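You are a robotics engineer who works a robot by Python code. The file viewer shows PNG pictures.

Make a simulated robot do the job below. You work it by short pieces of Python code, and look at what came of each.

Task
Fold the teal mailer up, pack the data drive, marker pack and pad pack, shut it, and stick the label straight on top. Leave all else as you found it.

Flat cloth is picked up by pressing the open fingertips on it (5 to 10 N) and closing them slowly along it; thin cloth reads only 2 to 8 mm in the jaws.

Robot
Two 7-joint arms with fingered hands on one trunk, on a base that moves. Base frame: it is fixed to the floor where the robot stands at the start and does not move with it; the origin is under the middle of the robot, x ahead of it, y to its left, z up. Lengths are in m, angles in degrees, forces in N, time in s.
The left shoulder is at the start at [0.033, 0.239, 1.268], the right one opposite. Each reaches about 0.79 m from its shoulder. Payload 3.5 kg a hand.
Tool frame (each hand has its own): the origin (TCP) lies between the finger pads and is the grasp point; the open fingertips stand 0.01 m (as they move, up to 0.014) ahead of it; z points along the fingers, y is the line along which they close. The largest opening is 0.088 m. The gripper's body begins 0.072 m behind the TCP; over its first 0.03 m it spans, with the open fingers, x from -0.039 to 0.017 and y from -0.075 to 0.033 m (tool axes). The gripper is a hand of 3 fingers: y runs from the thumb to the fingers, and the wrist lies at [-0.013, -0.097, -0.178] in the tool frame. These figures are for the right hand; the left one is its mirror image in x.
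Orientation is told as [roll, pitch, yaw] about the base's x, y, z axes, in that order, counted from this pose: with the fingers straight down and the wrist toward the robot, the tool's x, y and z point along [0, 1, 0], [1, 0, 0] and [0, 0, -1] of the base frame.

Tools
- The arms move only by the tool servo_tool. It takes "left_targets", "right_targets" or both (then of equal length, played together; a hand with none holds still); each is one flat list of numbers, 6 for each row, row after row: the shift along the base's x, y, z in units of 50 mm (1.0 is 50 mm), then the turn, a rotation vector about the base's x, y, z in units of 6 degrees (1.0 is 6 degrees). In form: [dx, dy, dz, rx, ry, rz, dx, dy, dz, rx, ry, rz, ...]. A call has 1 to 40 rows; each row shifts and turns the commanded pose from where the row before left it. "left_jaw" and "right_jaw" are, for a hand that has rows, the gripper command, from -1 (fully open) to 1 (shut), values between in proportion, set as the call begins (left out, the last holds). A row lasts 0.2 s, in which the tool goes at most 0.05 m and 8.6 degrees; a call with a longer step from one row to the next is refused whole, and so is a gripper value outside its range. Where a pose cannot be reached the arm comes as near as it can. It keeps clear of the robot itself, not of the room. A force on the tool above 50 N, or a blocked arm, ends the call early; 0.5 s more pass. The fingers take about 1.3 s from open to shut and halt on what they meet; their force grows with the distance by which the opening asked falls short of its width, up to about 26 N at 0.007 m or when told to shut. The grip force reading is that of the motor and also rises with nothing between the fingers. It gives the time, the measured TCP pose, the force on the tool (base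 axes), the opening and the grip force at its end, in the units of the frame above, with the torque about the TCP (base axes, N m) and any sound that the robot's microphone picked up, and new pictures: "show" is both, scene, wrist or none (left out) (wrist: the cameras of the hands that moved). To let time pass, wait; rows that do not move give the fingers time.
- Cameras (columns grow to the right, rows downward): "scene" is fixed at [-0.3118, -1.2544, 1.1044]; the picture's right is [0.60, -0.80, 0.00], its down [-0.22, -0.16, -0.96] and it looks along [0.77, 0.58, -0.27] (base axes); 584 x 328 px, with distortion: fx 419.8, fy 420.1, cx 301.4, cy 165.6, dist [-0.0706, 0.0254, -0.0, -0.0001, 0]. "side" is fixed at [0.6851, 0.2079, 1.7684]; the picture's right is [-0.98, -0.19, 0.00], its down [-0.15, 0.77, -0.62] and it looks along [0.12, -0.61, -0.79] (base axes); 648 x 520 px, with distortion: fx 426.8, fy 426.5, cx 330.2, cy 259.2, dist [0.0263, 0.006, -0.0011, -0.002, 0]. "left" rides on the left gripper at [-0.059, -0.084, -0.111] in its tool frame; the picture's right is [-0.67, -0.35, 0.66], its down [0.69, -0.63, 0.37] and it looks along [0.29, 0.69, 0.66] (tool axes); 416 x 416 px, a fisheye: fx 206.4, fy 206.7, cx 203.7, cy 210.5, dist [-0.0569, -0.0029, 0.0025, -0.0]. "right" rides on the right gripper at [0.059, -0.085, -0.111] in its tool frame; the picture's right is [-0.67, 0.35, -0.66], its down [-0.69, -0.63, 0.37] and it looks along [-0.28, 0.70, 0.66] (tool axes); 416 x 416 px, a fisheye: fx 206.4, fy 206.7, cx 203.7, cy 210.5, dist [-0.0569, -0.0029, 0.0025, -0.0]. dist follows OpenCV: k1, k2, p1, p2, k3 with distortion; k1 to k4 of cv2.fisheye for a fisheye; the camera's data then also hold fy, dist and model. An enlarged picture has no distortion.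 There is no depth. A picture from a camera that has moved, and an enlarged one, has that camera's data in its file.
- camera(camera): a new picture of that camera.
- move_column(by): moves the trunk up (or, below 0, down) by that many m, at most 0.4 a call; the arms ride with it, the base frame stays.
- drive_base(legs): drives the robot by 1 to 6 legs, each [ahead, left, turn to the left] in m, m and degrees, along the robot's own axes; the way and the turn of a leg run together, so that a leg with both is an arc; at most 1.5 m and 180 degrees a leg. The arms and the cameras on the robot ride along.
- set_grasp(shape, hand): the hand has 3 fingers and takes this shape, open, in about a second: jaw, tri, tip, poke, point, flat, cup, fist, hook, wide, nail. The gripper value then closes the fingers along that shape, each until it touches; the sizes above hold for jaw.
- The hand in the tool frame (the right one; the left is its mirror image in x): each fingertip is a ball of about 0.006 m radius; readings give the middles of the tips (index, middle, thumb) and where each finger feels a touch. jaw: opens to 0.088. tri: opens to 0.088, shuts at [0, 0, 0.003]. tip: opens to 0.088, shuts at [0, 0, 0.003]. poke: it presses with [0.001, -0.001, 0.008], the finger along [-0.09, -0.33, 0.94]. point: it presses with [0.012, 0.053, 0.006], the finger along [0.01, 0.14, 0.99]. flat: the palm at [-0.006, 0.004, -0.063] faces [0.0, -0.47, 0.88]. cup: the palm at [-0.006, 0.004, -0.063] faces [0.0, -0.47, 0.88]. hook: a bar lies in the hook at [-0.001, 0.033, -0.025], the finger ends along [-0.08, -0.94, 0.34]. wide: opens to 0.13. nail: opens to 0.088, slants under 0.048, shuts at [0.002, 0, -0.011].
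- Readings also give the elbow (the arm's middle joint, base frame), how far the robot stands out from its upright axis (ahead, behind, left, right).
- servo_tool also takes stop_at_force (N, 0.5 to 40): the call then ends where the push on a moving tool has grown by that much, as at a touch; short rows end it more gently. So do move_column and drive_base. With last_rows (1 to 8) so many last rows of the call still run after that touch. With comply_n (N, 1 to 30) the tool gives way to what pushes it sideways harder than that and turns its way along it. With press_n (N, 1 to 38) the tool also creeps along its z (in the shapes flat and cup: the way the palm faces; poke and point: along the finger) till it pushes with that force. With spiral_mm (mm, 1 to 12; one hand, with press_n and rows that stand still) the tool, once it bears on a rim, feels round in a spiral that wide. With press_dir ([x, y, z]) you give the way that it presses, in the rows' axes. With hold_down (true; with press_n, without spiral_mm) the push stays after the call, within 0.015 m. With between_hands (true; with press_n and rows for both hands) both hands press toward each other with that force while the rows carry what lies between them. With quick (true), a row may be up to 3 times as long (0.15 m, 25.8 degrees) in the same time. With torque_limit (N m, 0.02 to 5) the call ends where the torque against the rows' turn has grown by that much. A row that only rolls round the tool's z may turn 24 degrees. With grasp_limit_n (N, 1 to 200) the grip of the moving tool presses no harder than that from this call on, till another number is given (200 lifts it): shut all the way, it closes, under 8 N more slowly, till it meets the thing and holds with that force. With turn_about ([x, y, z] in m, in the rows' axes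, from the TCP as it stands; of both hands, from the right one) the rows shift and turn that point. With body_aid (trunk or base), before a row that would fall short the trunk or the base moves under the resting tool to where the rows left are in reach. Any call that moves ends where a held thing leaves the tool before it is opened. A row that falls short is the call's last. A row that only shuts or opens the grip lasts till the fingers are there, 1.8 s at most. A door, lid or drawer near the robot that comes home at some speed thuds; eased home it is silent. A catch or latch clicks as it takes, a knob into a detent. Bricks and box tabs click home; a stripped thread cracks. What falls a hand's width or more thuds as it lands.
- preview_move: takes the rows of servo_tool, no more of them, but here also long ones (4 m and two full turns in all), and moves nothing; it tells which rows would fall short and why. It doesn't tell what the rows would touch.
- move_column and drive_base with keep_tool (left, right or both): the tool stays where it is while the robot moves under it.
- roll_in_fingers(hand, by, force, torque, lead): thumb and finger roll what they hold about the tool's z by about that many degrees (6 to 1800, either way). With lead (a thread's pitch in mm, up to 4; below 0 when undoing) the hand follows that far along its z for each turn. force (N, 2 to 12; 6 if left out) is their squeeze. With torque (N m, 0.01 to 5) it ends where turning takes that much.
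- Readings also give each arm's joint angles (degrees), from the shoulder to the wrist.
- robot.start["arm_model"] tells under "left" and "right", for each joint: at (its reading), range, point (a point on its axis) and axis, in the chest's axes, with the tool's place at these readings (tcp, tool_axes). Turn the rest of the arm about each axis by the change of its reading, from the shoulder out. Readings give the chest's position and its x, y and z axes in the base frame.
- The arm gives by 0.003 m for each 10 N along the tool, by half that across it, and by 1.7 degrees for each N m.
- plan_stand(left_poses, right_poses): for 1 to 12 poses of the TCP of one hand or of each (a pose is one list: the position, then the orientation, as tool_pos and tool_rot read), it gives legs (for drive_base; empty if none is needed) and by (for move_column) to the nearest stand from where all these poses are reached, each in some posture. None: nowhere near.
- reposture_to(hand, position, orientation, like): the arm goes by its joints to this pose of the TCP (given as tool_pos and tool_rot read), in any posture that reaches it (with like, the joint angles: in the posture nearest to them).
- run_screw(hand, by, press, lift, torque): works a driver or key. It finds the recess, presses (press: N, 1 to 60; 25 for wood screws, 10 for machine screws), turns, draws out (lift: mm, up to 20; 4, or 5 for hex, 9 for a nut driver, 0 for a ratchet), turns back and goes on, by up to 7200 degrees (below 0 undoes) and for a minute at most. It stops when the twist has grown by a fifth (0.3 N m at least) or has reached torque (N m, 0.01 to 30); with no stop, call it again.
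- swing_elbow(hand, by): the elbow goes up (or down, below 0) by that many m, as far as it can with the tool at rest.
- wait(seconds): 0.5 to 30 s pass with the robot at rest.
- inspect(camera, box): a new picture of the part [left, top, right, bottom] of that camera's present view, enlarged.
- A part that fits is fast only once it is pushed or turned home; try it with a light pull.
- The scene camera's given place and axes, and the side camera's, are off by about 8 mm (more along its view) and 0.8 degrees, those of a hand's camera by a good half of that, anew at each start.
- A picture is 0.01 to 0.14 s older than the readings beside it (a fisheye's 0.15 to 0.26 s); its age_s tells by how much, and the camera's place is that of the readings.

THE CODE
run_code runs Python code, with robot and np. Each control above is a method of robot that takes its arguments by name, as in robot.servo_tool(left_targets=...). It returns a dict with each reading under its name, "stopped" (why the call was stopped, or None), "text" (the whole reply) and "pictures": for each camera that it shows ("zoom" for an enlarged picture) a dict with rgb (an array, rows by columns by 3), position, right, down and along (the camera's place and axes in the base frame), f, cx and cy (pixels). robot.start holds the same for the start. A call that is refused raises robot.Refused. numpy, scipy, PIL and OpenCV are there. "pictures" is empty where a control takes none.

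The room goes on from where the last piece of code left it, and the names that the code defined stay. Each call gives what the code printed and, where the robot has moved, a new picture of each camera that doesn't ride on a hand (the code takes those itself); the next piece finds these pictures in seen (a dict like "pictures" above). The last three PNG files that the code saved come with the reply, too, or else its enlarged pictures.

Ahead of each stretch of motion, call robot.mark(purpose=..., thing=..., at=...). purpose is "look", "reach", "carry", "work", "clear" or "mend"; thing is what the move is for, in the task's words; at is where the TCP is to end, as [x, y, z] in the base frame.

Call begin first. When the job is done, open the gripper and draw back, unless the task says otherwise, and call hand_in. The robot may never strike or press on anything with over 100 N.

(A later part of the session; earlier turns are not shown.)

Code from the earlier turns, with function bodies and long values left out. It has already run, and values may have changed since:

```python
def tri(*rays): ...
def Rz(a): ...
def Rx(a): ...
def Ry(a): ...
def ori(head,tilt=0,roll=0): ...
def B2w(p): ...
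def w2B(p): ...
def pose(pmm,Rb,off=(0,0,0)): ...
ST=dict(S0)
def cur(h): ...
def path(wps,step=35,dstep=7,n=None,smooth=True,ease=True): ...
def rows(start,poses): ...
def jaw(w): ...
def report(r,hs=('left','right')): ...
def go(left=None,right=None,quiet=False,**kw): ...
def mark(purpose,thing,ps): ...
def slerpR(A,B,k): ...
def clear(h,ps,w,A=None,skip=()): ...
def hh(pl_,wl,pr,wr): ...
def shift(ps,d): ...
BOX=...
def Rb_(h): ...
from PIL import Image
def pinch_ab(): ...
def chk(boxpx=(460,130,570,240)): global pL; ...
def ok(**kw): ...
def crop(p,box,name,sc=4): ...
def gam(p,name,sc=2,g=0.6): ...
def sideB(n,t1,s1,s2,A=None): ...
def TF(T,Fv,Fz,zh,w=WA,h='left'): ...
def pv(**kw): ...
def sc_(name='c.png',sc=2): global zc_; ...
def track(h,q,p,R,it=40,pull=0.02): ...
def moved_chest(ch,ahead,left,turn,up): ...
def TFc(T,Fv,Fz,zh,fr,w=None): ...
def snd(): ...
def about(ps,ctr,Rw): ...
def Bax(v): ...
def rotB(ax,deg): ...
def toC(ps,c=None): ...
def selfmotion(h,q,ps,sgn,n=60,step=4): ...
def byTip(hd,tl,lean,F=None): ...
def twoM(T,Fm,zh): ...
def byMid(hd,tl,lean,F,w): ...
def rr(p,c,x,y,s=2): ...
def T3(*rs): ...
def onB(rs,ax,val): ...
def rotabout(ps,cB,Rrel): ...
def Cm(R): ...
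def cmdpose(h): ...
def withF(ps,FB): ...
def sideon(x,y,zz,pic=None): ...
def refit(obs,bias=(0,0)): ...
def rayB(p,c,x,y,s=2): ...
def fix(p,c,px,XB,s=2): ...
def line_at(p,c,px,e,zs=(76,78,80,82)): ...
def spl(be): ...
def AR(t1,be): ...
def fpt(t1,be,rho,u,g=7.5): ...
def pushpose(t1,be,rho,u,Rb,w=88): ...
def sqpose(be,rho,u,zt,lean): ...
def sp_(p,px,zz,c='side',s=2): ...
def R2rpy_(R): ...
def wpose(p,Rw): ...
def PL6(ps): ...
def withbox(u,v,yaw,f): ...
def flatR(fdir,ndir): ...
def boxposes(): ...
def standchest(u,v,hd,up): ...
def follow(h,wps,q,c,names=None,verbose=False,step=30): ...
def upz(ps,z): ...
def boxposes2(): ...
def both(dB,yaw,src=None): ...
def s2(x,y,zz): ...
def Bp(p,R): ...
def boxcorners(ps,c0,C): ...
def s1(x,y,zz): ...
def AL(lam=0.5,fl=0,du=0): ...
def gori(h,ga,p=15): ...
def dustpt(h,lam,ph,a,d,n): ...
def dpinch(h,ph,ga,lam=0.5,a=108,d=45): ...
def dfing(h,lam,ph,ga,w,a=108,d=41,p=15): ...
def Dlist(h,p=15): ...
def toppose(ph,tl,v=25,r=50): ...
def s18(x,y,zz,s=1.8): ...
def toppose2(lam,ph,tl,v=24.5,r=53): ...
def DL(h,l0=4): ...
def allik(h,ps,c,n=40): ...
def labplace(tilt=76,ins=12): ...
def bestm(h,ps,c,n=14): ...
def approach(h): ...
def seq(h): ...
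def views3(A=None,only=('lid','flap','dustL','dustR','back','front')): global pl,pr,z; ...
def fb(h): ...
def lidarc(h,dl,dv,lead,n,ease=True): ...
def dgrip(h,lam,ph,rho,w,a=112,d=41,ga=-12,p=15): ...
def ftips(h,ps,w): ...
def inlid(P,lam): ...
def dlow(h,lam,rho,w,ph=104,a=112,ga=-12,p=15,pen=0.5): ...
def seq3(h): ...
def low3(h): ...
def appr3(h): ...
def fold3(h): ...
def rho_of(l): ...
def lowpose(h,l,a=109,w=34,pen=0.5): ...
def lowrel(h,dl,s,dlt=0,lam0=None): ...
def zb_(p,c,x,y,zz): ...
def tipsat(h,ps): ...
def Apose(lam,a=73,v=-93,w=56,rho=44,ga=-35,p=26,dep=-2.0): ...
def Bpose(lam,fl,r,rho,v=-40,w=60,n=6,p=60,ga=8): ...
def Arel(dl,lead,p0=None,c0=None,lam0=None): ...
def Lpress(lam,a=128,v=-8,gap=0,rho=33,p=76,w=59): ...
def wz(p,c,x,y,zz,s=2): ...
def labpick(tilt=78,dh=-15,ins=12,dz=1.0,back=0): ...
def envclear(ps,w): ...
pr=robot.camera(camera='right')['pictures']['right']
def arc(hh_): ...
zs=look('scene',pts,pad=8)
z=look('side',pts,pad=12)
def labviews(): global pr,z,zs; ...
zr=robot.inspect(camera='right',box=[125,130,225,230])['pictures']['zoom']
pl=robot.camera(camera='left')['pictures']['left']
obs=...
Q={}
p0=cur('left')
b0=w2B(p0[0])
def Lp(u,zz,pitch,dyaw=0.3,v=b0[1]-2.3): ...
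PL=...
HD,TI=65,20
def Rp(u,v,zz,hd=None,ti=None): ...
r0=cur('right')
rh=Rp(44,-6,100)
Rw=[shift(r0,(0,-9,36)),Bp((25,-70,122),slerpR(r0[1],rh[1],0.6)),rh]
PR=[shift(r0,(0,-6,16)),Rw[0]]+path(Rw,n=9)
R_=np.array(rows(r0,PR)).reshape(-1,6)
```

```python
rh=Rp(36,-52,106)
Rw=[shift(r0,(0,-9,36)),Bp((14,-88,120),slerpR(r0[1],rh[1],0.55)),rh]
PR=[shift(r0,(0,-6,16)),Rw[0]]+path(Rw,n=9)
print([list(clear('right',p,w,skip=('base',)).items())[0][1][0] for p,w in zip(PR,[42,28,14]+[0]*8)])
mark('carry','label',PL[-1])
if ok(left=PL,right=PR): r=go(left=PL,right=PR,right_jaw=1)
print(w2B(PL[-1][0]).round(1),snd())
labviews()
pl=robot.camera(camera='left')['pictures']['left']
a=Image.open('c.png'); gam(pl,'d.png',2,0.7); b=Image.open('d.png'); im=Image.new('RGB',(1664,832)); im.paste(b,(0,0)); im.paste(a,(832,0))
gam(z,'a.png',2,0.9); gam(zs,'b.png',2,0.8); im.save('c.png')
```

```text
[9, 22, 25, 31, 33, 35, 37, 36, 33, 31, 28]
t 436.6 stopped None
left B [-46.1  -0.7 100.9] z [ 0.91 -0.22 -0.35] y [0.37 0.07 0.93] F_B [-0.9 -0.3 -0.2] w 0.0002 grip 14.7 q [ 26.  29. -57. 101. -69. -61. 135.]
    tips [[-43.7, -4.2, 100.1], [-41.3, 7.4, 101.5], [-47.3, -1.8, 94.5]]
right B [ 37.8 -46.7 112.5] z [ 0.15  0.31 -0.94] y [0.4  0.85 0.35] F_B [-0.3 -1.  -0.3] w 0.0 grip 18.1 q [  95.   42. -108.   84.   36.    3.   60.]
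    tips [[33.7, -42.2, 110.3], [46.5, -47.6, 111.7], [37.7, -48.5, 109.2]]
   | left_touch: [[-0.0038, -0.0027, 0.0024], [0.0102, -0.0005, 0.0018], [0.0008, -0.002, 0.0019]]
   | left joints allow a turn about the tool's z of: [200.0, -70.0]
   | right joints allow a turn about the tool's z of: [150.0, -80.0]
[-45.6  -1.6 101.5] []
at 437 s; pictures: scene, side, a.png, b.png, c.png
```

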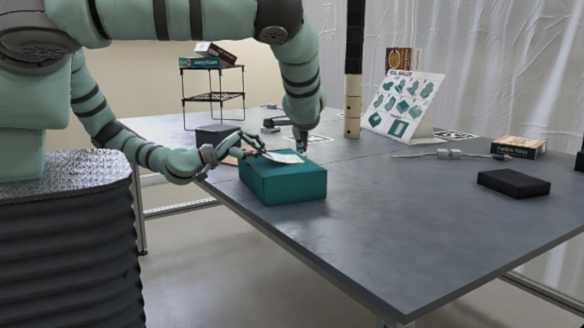

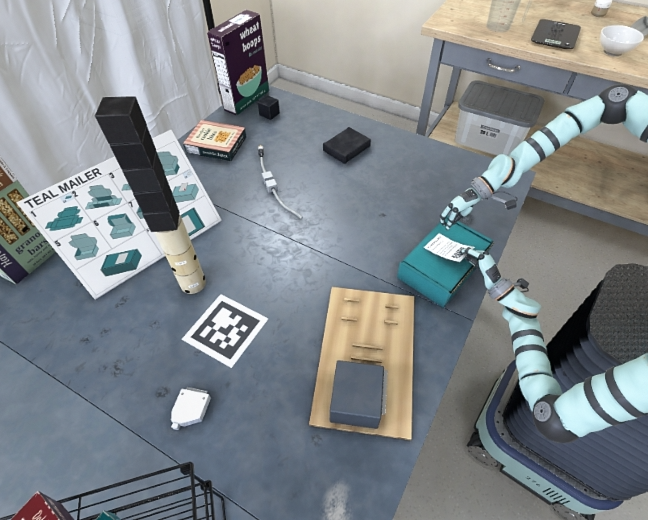

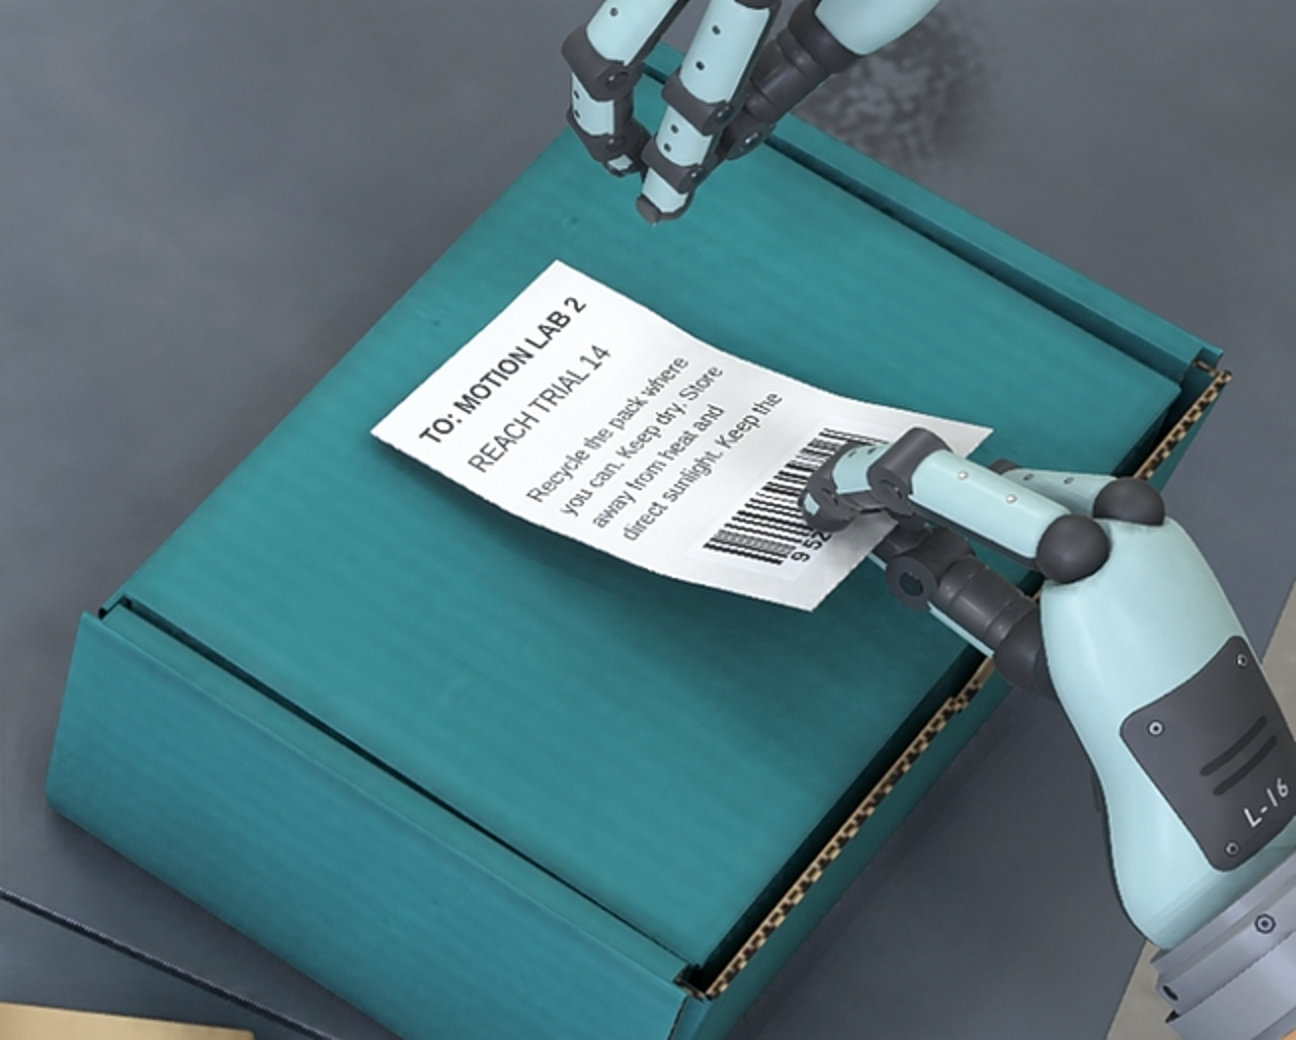

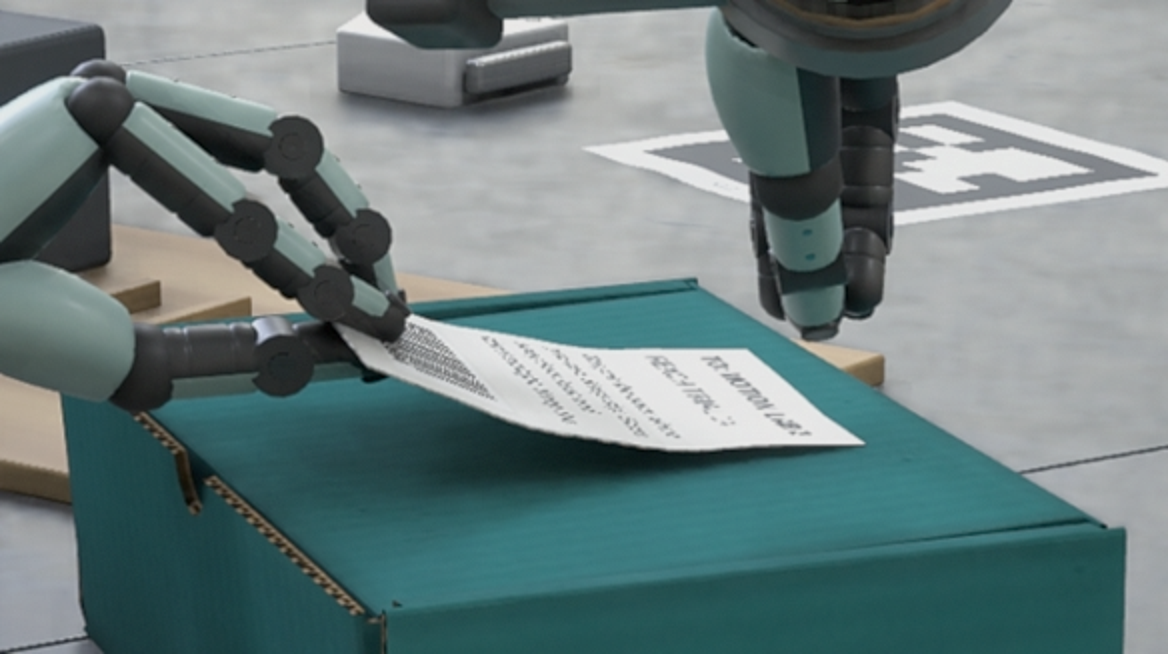

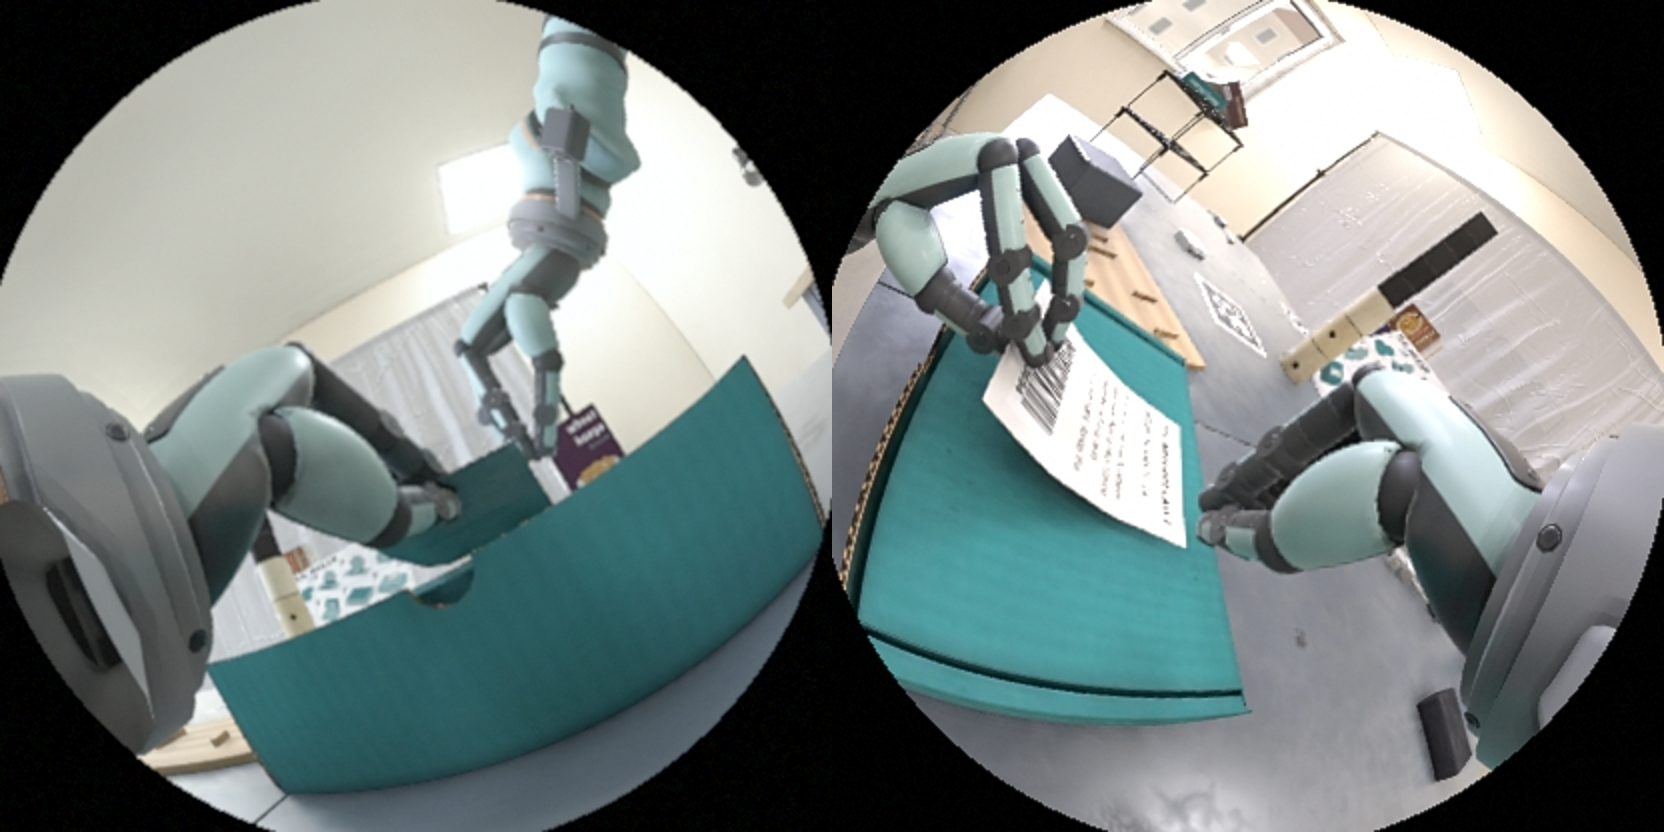

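```python
obs={'FR':[(z,'side',557,260),(zs,'scene',864,443),(pr,'right',353,547)],'FL':[(z,'side',371,433),(zs,'scene',749,350),(pr,'right',348,426)],
     'NL':[(z,'side',810,611),(pr,'right',215,279)],'NR':[(z,'side',992,429),(zs,'scene',361,360),(pr,'right',150,400)]}
def labmeas(obs):
    Q={}
    for k,o in obs.items():
        X,e_=tri(*[rr(*a) for a in o]); Xb=w2B(X); Q[k]=s18(o[0][2],o[0][3],Xb[2],2)
        print(k,Xb.round(1),round(e_*1000,1),'on side ray',Q[k],[w2B(tri(rr(*o[0]),rr(*a))[0]).round(1).tolist() for a in o[1:]])
    for a,b in(('NR','NL'),('FR','FL'),('NR','FR'),('NL','FL')):
        d=Q[b]-Q[a]; print(a,b,np.linalg.norm(d).round(1),'yaw',np.degrees(np.arctan2(d[1],d[0])).round(2),'slope',np.degrees(np.arcsin(d[2]/np.linalg.norm(d))).round(1))
    return Q
Q=labmeas(obs)
print('lid BL',w2B(tri(rr(z,'side',128,598),rr(zs,'scene',690,289))[0]).round(1),'lid FL',w2B(tri(rr(z,'side',700,967),rr(zs,'scene',98,361))[0]).round(1))
```

```text
FR [ 55.5 -41.2  74.4] 0.8 on side ray [ 56.2 -41.7  74.4] [[55.8, -41.3, 74.7], [55.5, -41.2, 74.3]]
FL [59.1 35.4 77.4] 0.7 on side ray [59.  35.1 77.4] [[59.3, 34.8, 77.1], [58.7, 35.6, 77.9]]
NL [-51.   38.2 106.4] 0.2 on side ray [-50.7  38.2 106.4] [[-51.0, 38.2, 106.4]]
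NR [-55.  -38.5 101.7] 1.0 on side ray [-54.  -38.4 101.7] [[-54.8, -37.5, 102.2], [-54.6, -38.9, 101.0]]
NR NL 76.8 yaw 87.53 slope 3.5
FR FL 76.9 yaw 87.91 slope 2.2
NR FR 113.6 yaw -1.72 slope -13.9
NL FL 113.5 yaw -1.62 slope -14.8
lid BL [ 74.5 109.7  74. ] lid FL [-74.3 107.9  69.4]
at 437 s; pictures: none, as the robot has not moved
```

```python
p0=cur('left'); c_=(-44,0,98)
e1=rotabout(p0,c_,Rx(-2)@Rz(2.1))
PL=path([p0,e1],n=5)
rh=Rp(45,-4,91)
PR=path([cur('right'),Rp(42,-20,100),rh],n=5)
mark('carry','label',PL[-1])
if ok(left=PL,right=PR): r=go(left=PL,right=PR)
labviews()
```

```text
t 438.9 stopped None
left B [-46.2  -0.8 101.1] z [ 0.92 -0.2  -0.34] y [0.36 0.12 0.92] F_B [ 0.4 -0.3  1.1] w 0.0002 grip 14.9 q [ 24.  27. -56. 100. -69. -63. 136.]
    tips [[-43.5, -4.8, 102.1], [-41.8, 7.5, 101.4], [-46.7, -1.5, 95.5]]
right B [47.4  1.3 94.9] z [ 0.15  0.3  -0.94] y [0.4  0.85 0.34] F_B [-0.6 -0.1 -1. ] w 0.0 grip 17.7 q [  96.   32. -110.   73.   37.    4.   62.]
    tips [[43.2, 2.9, 92.2], [57.0, -0.2, 91.6], [50.0, 1.8, 94.7]]
   | left_touch: [[-0.0033, -0.0006, 0.0027], [0.0097, -0.0008, 0.0025], [-0.0007, -0.0028, 0.0012]]
   | left joints allow a turn about the tool's z of: [200.0, -70.0]
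   | right joints allow a turn about the tool's z of: [150.0, -50.0]
at 441 s; pictures: scene, side, a.png, b.png, c.png
```

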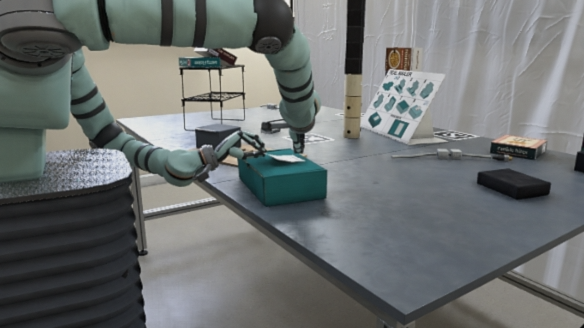

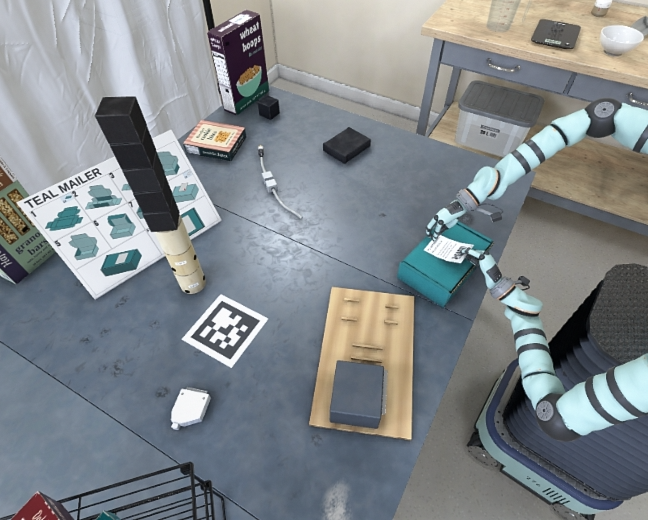

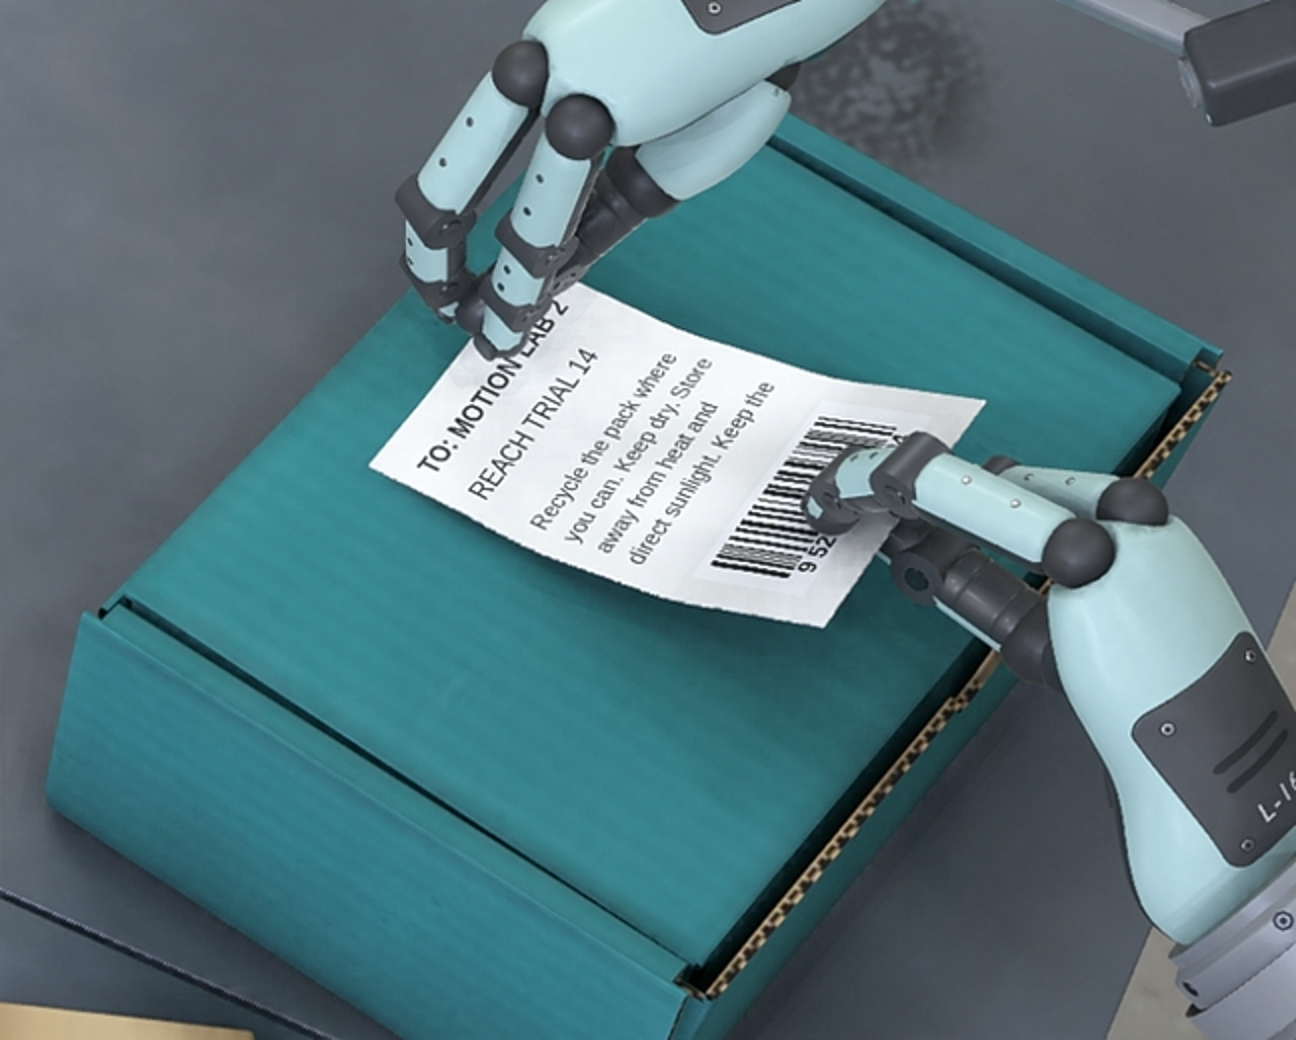

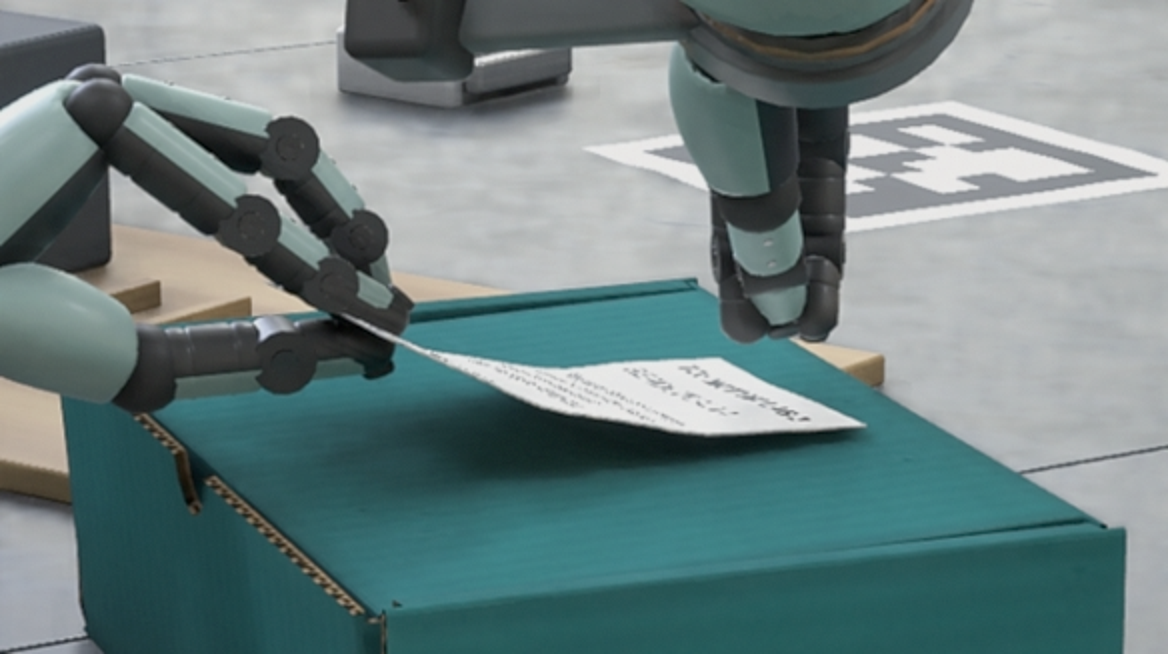

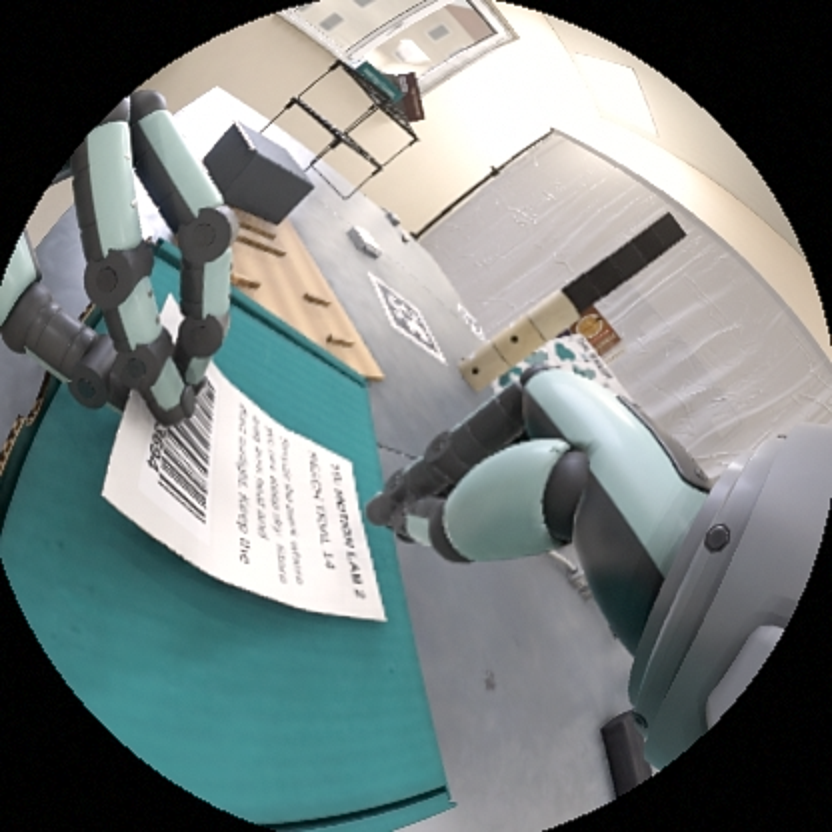

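```python
for k,o in {'FL':[(z,'side',369,466),(zs,'scene',723,359),(pr,'right',352,461)],'FR':[(zs,'scene',867,427),(pr,'right',386,621)],'NL':[(z,'side',823,628),(pr,'right',171,294)],'NR':[(z,'side',986,400),(pr,'right',103,496)]}.items():
    X,e_=tri(*[rr(*a) for a in o]); Q[k]=w2B(X); print(k,Q[k].round(1),round(e_*1000,1))
for a,b in(('NR','NL'),('FR','FL'),('NR','FR'),('NL','FL')):
    d=Q[b]-Q[a]; print(a,b,np.linalg.norm(d).round(1),'yaw',np.degrees(np.arctan2(d[1],d[0])).round(2),'slope',np.degrees(np.arcsin(d[2]/np.linalg.norm(d))).round(1))
print(zb_(zs,'scene',867,427,Q['FR'][2]))
```

```text
FL [54.9 41.5 74. ] 1.0
FR [ 58.6 -35.1  75.9] 0.5
NL [-54.3  36.8 102.1] 0.0
NR [-50.3 -39.7 107.6] 0.3
NR NL 76.8 yaw 93.0 slope -4.1
FR FL 76.7 yaw 92.75 slope -1.4
NR FR 113.5 yaw 2.41 slope -16.2
NL FL 112.9 yaw 2.47 slope -14.4
[ 59.4 -33.9  75.9]
at 441 s; pictures: none, as the robot has not moved
```

```python
p0=cur('left')
e1=shift(rotabout(p0,(-44,0,98),Rx(0.8)@Rz(-2.3)),(0.3,0.6,0))
PL=path([p0,e1],n=4)
mark('carry','label',PL[-1])
if ok(left=PL): r=go(left=PL)
labviews()
```

```text
t 442.1 stopped None
left B [-45.7  -1.3 100.1] z [ 0.91 -0.23 -0.34] y [0.37 0.1  0.93] F_B [ 0.1  0.9 -0.3] w 0.0002 grip 14.9 q [ 25.  28. -56. 100. -70. -62. 137.]
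    tips [[-43.1, -5.4, 101.1], [-41.0, 6.8, 100.5], [-46.2, -2.0, 94.5]]
right B [47.4  1.4 94.8] z [ 0.15  0.3  -0.94] y [0.4  0.85 0.34] F_B [0.1 0.3 0. ] w 0.0 grip 17.7 q [  96.   32. -110.   73.   37.    4.   62.]
    tips [[42.8, 1.7, 92.5], [56.9, 2.0, 92.2], [50.8, 3.1, 95.8]]
   | left_touch: [[-0.0033, -0.0014, 0.0027], [0.009, -0.0017, 0.0024], [0.0003, -0.0016, 0.0024]]
   | left joints allow a turn about the tool's z of: [200.0, -70.0]
at 444 s; pictures: scene, side, a.png, b.png, c.png
```

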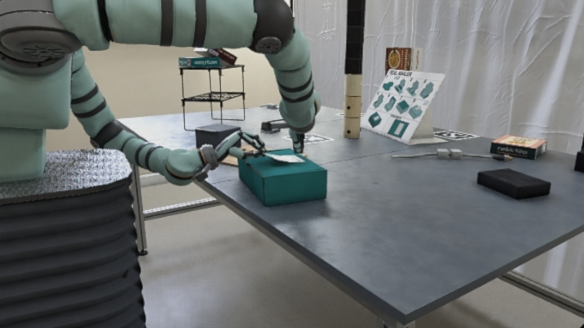

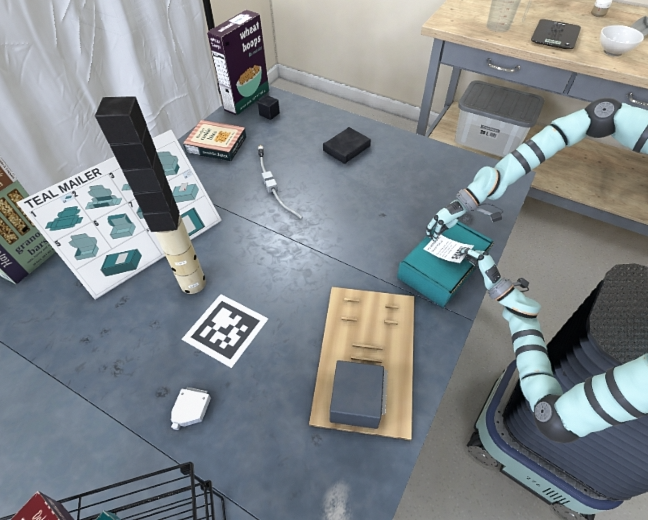

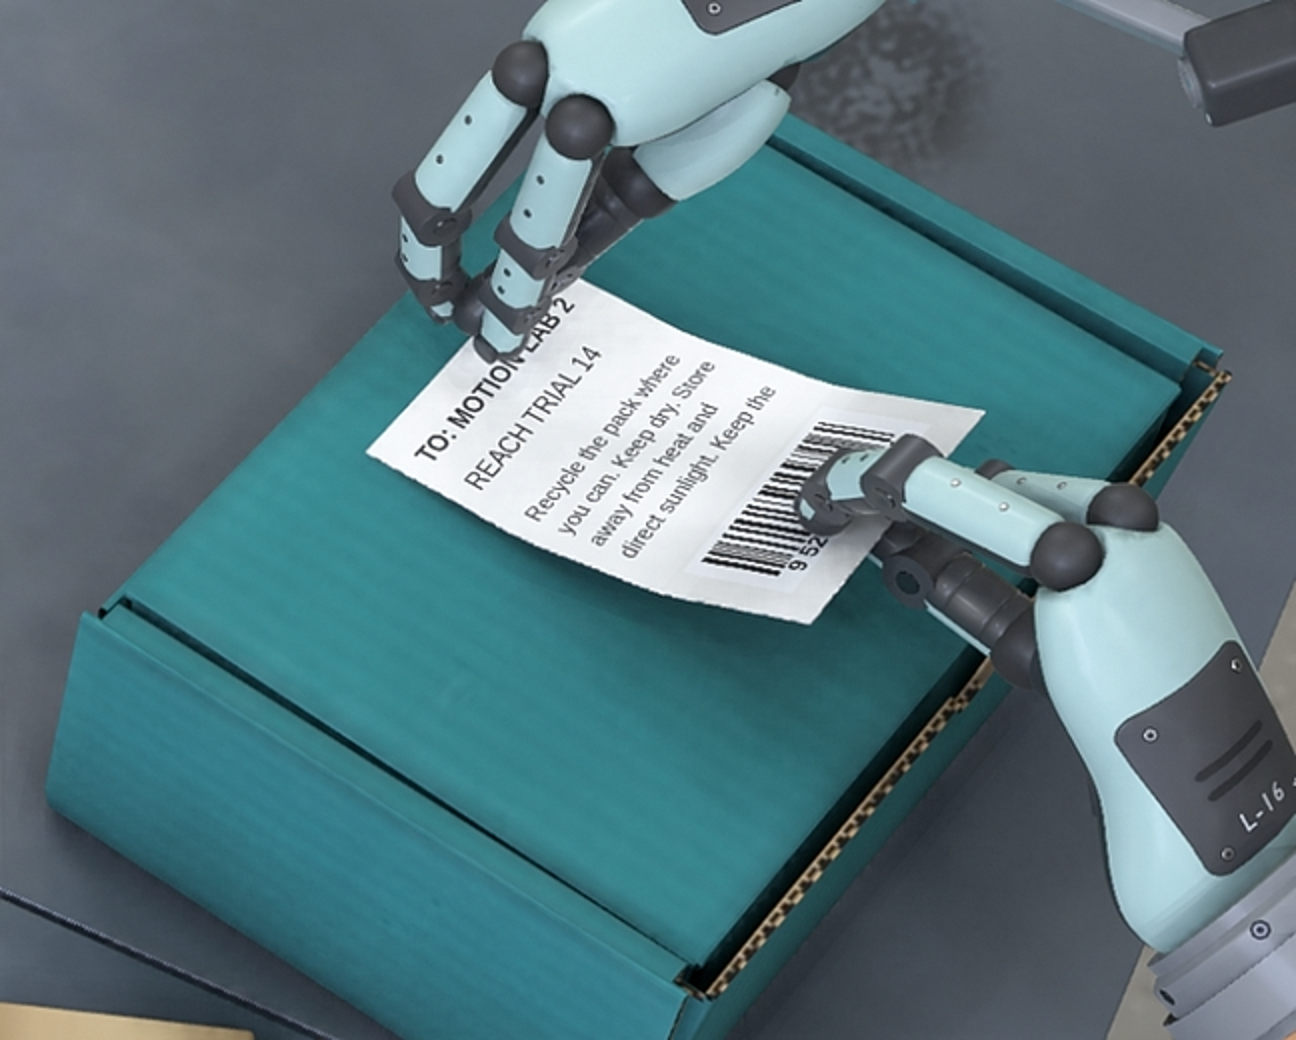

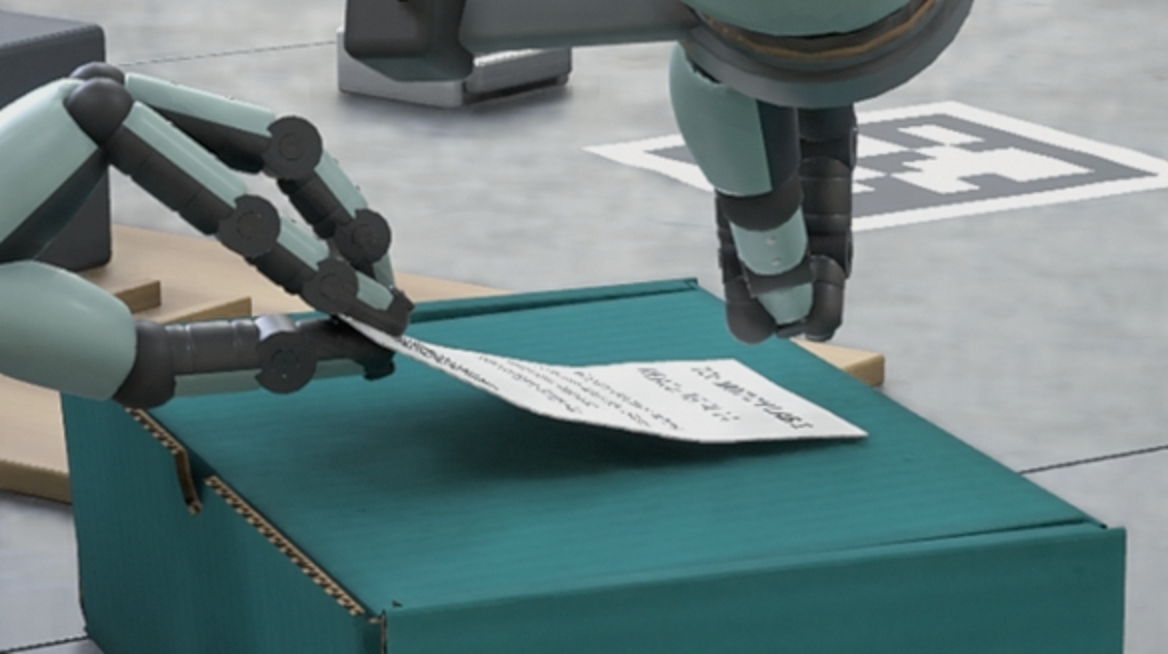

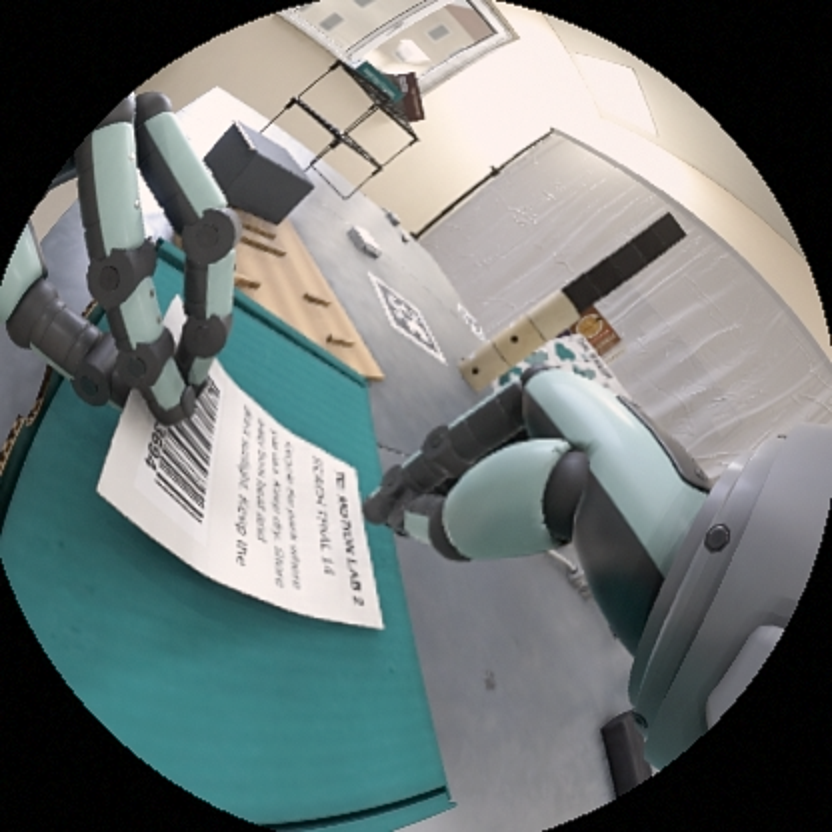

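```python
for k,o in {'FL':[(z,'side',366,453),(zs,'scene',734,360),(pr,'right',355,468)],'FR':[(zs,'scene',868,435),(pr,'right',383,630)],'NL':[(z,'side',808,625),(pr,'right',178,295)],'NR':[(z,'side',985,410),(pr,'right',97,490)]}.items():
    X,e_=tri(*[rr(*a) for a in o]); Q[k]=w2B(X); print(k,Q[k].round(1),round(e_*1000,1))
ys=[]
for a,b,o in(('NR','NL',90),('FR','FL',90),('NR','FR',0),('NL','FL',0)):
    d=Q[b]-Q[a]; ys.append(np.degrees(np.arctan2(d[1],d[0]))-o)
print(np.round(ys,2))
if abs(np.mean(ys))<1.0:
    p0=cur('right')
    PR=[shift(p0,(-2,-0.5,-4)),shift(p0,(-4,-1,-8)),shift(p0,(-5,-1,-11)),shift(p0,(-5,-1,-12.5))]
    PR=PR+[PR[-1]]*4
    mark('work','label',PR[-1])
    r=go(right=PR,press_n=7,press_dir=[0,0,-1]); print(snd())
    labviews()
```

```text
FL [57.  38.8 74. ] 1.2
FR [ 57.2 -38.6  75. ] 0.6
NL [-51.8  38.4 102.3] 0.3
NR [-51.6 -38.2 106.2] 0.6
[ 0.14  0.15 -0.22  0.23]
t 446.0 stopped None
left B [-46.   -1.8 100.5] z [ 0.91 -0.23 -0.34] y [0.37 0.1  0.93] F_B [-0.1  0.3  0.2] w 0.0002 grip 15.8 q [ 25.  28. -56. 100. -70. -62. 137.]
    tips [[-43.4, -5.8, 101.5], [-40.0, 6.4, 102.0], [-46.4, -1.4, 94.7]]
right B [43.9 -0.  83.5] z [ 0.15  0.31 -0.94] y [0.4  0.85 0.34] F_B [ 1.6 -0.1  5.9] w 0.0 grip 17.6 q [  93.   32. -108.   73.   36.    3.   61.]
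    tips [[38.7, 0.9, 80.8], [54.2, 0.4, 80.6], [47.4, 1.6, 84.5]]
   | left_mean force: [0.8, -0.81, -0.45]
   | left_touch: [[-0.003, -0.0004, 0.0027], [0.0103, -0.0004, 0.0023], [0.001, -0.001, 0.0014]]
   | right_mean force: [0.15, 0.27, 8.78]
   | right joints allow a turn about the tool's z of: [150.0, -50.0]
[]
at 448 s; pictures: scene, side, a.png, b.png, c.png
```

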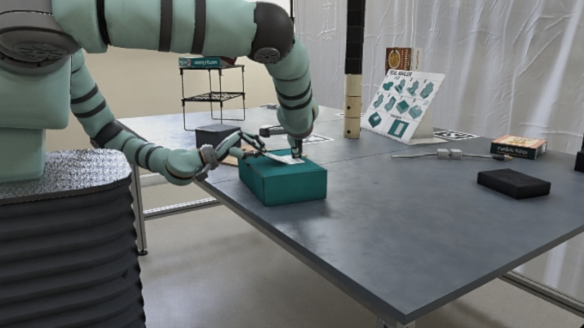

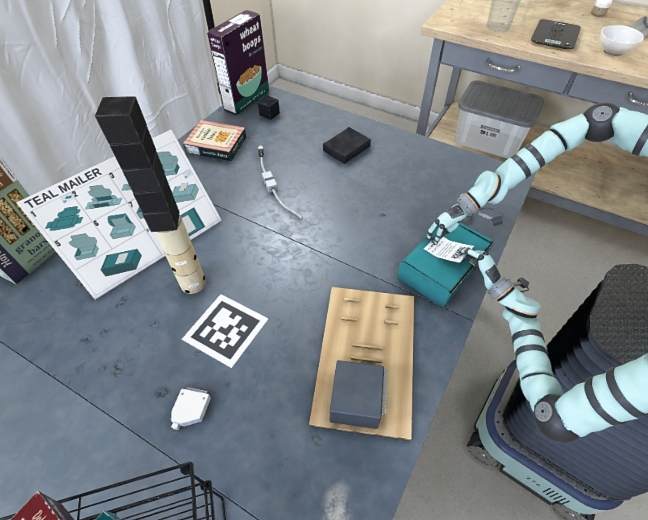

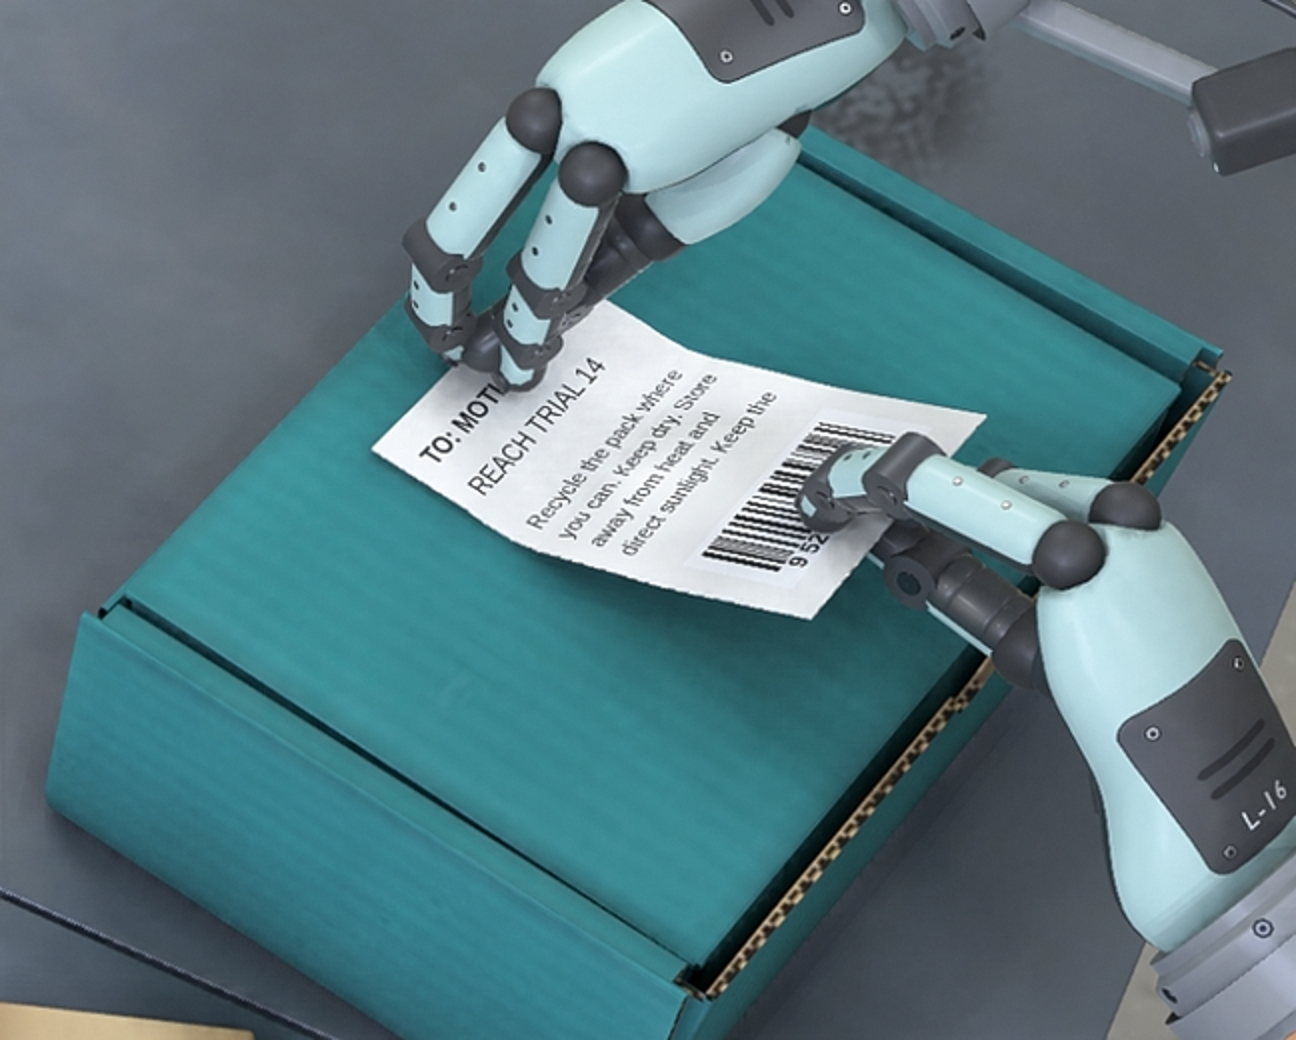

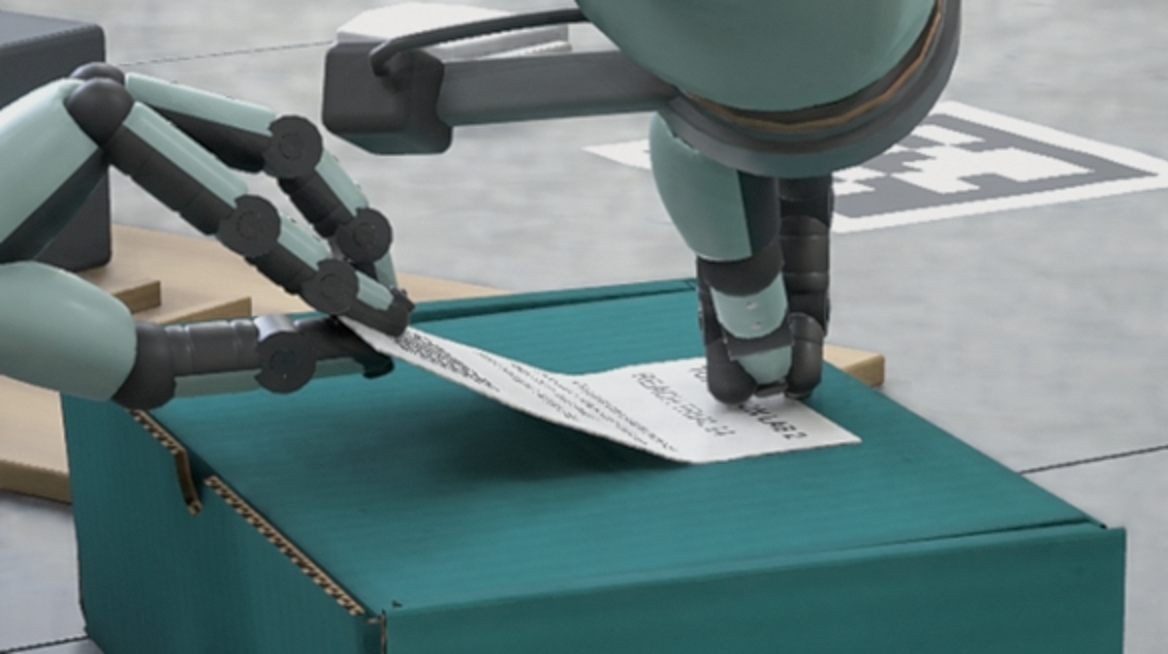

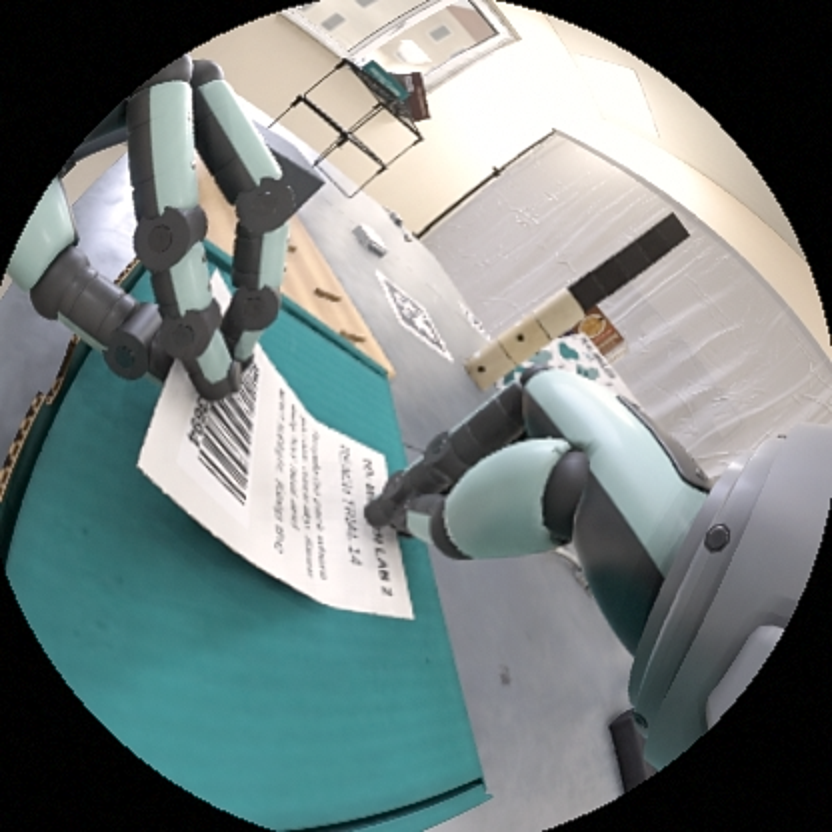

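```python
p0=cur('left'); zb=Rb_('left')[:,2]
end=(B2w(np.array([-150.,130,150])),Rz(BOX['yaw'])@ori(-18,60))
Lw=[shift(p0,-22*zb+[0,0,-1]),(B2w(np.array([-105.,40,128])),slerpR(p0[1],end[1],0.4)),end]
PL=[p0,p0,shift(p0,-4*zb+[0,0,-0.5]),shift(p0,-12*zb+[0,0,-1]),Lw[0]]+path(Lw,n=7)
print([list(clear('left',p,13,skip=('base',)).items())[0][1][0] for p in PL],hh(end,13,Rp(-50,0,78),0),envclear(end,13))
mark('clear','label',end)
if ok(left=PL): r=go(left=PL,left_jaw=jaw(13))
labviews()
```

```text
[6, 6, 8, 11, 15, 25, 37, 50, 63, 76, 85, 94] 126 {'table': (132, 0), 'board': 180, 'disp': (257, 44)}
t 452.4 stopped None
left B [-148.3  131.4  150.4] z [ 0.82 -0.27 -0.5 ] y [ 0.48 -0.16  0.87] F_B [ 0.7 -0.2 -0.1] w 0.0135 grip 0.0 q [ 11.  70. -50. 133. -62. -53. 134.]
    tips [[-141.8, 123.8, 159.0], [-136.1, 137.5, 159.9], [-153.0, 133.0, 136.1]]
right B [43.5  0.4 83. ] z [ 0.15  0.3  -0.94] y [0.39 0.85 0.34] F_B [-0.  -0.9  6.5] w 0.0 grip 18.1 q [  93.   32. -108.   73.   36.    3.   61.]
    tips [[39.3, 1.7, 81.5], [54.3, -0.6, 80.8], [46.1, 1.2, 83.3]]
   | left_touch: [-, -, [-0.0004, -0.0092, 0.0034]]
   | left joints allow a turn about the tool's z of: [220.0, -120.0]
at 453 s; pictures: scene, side, a.png, b.png, c.png
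```

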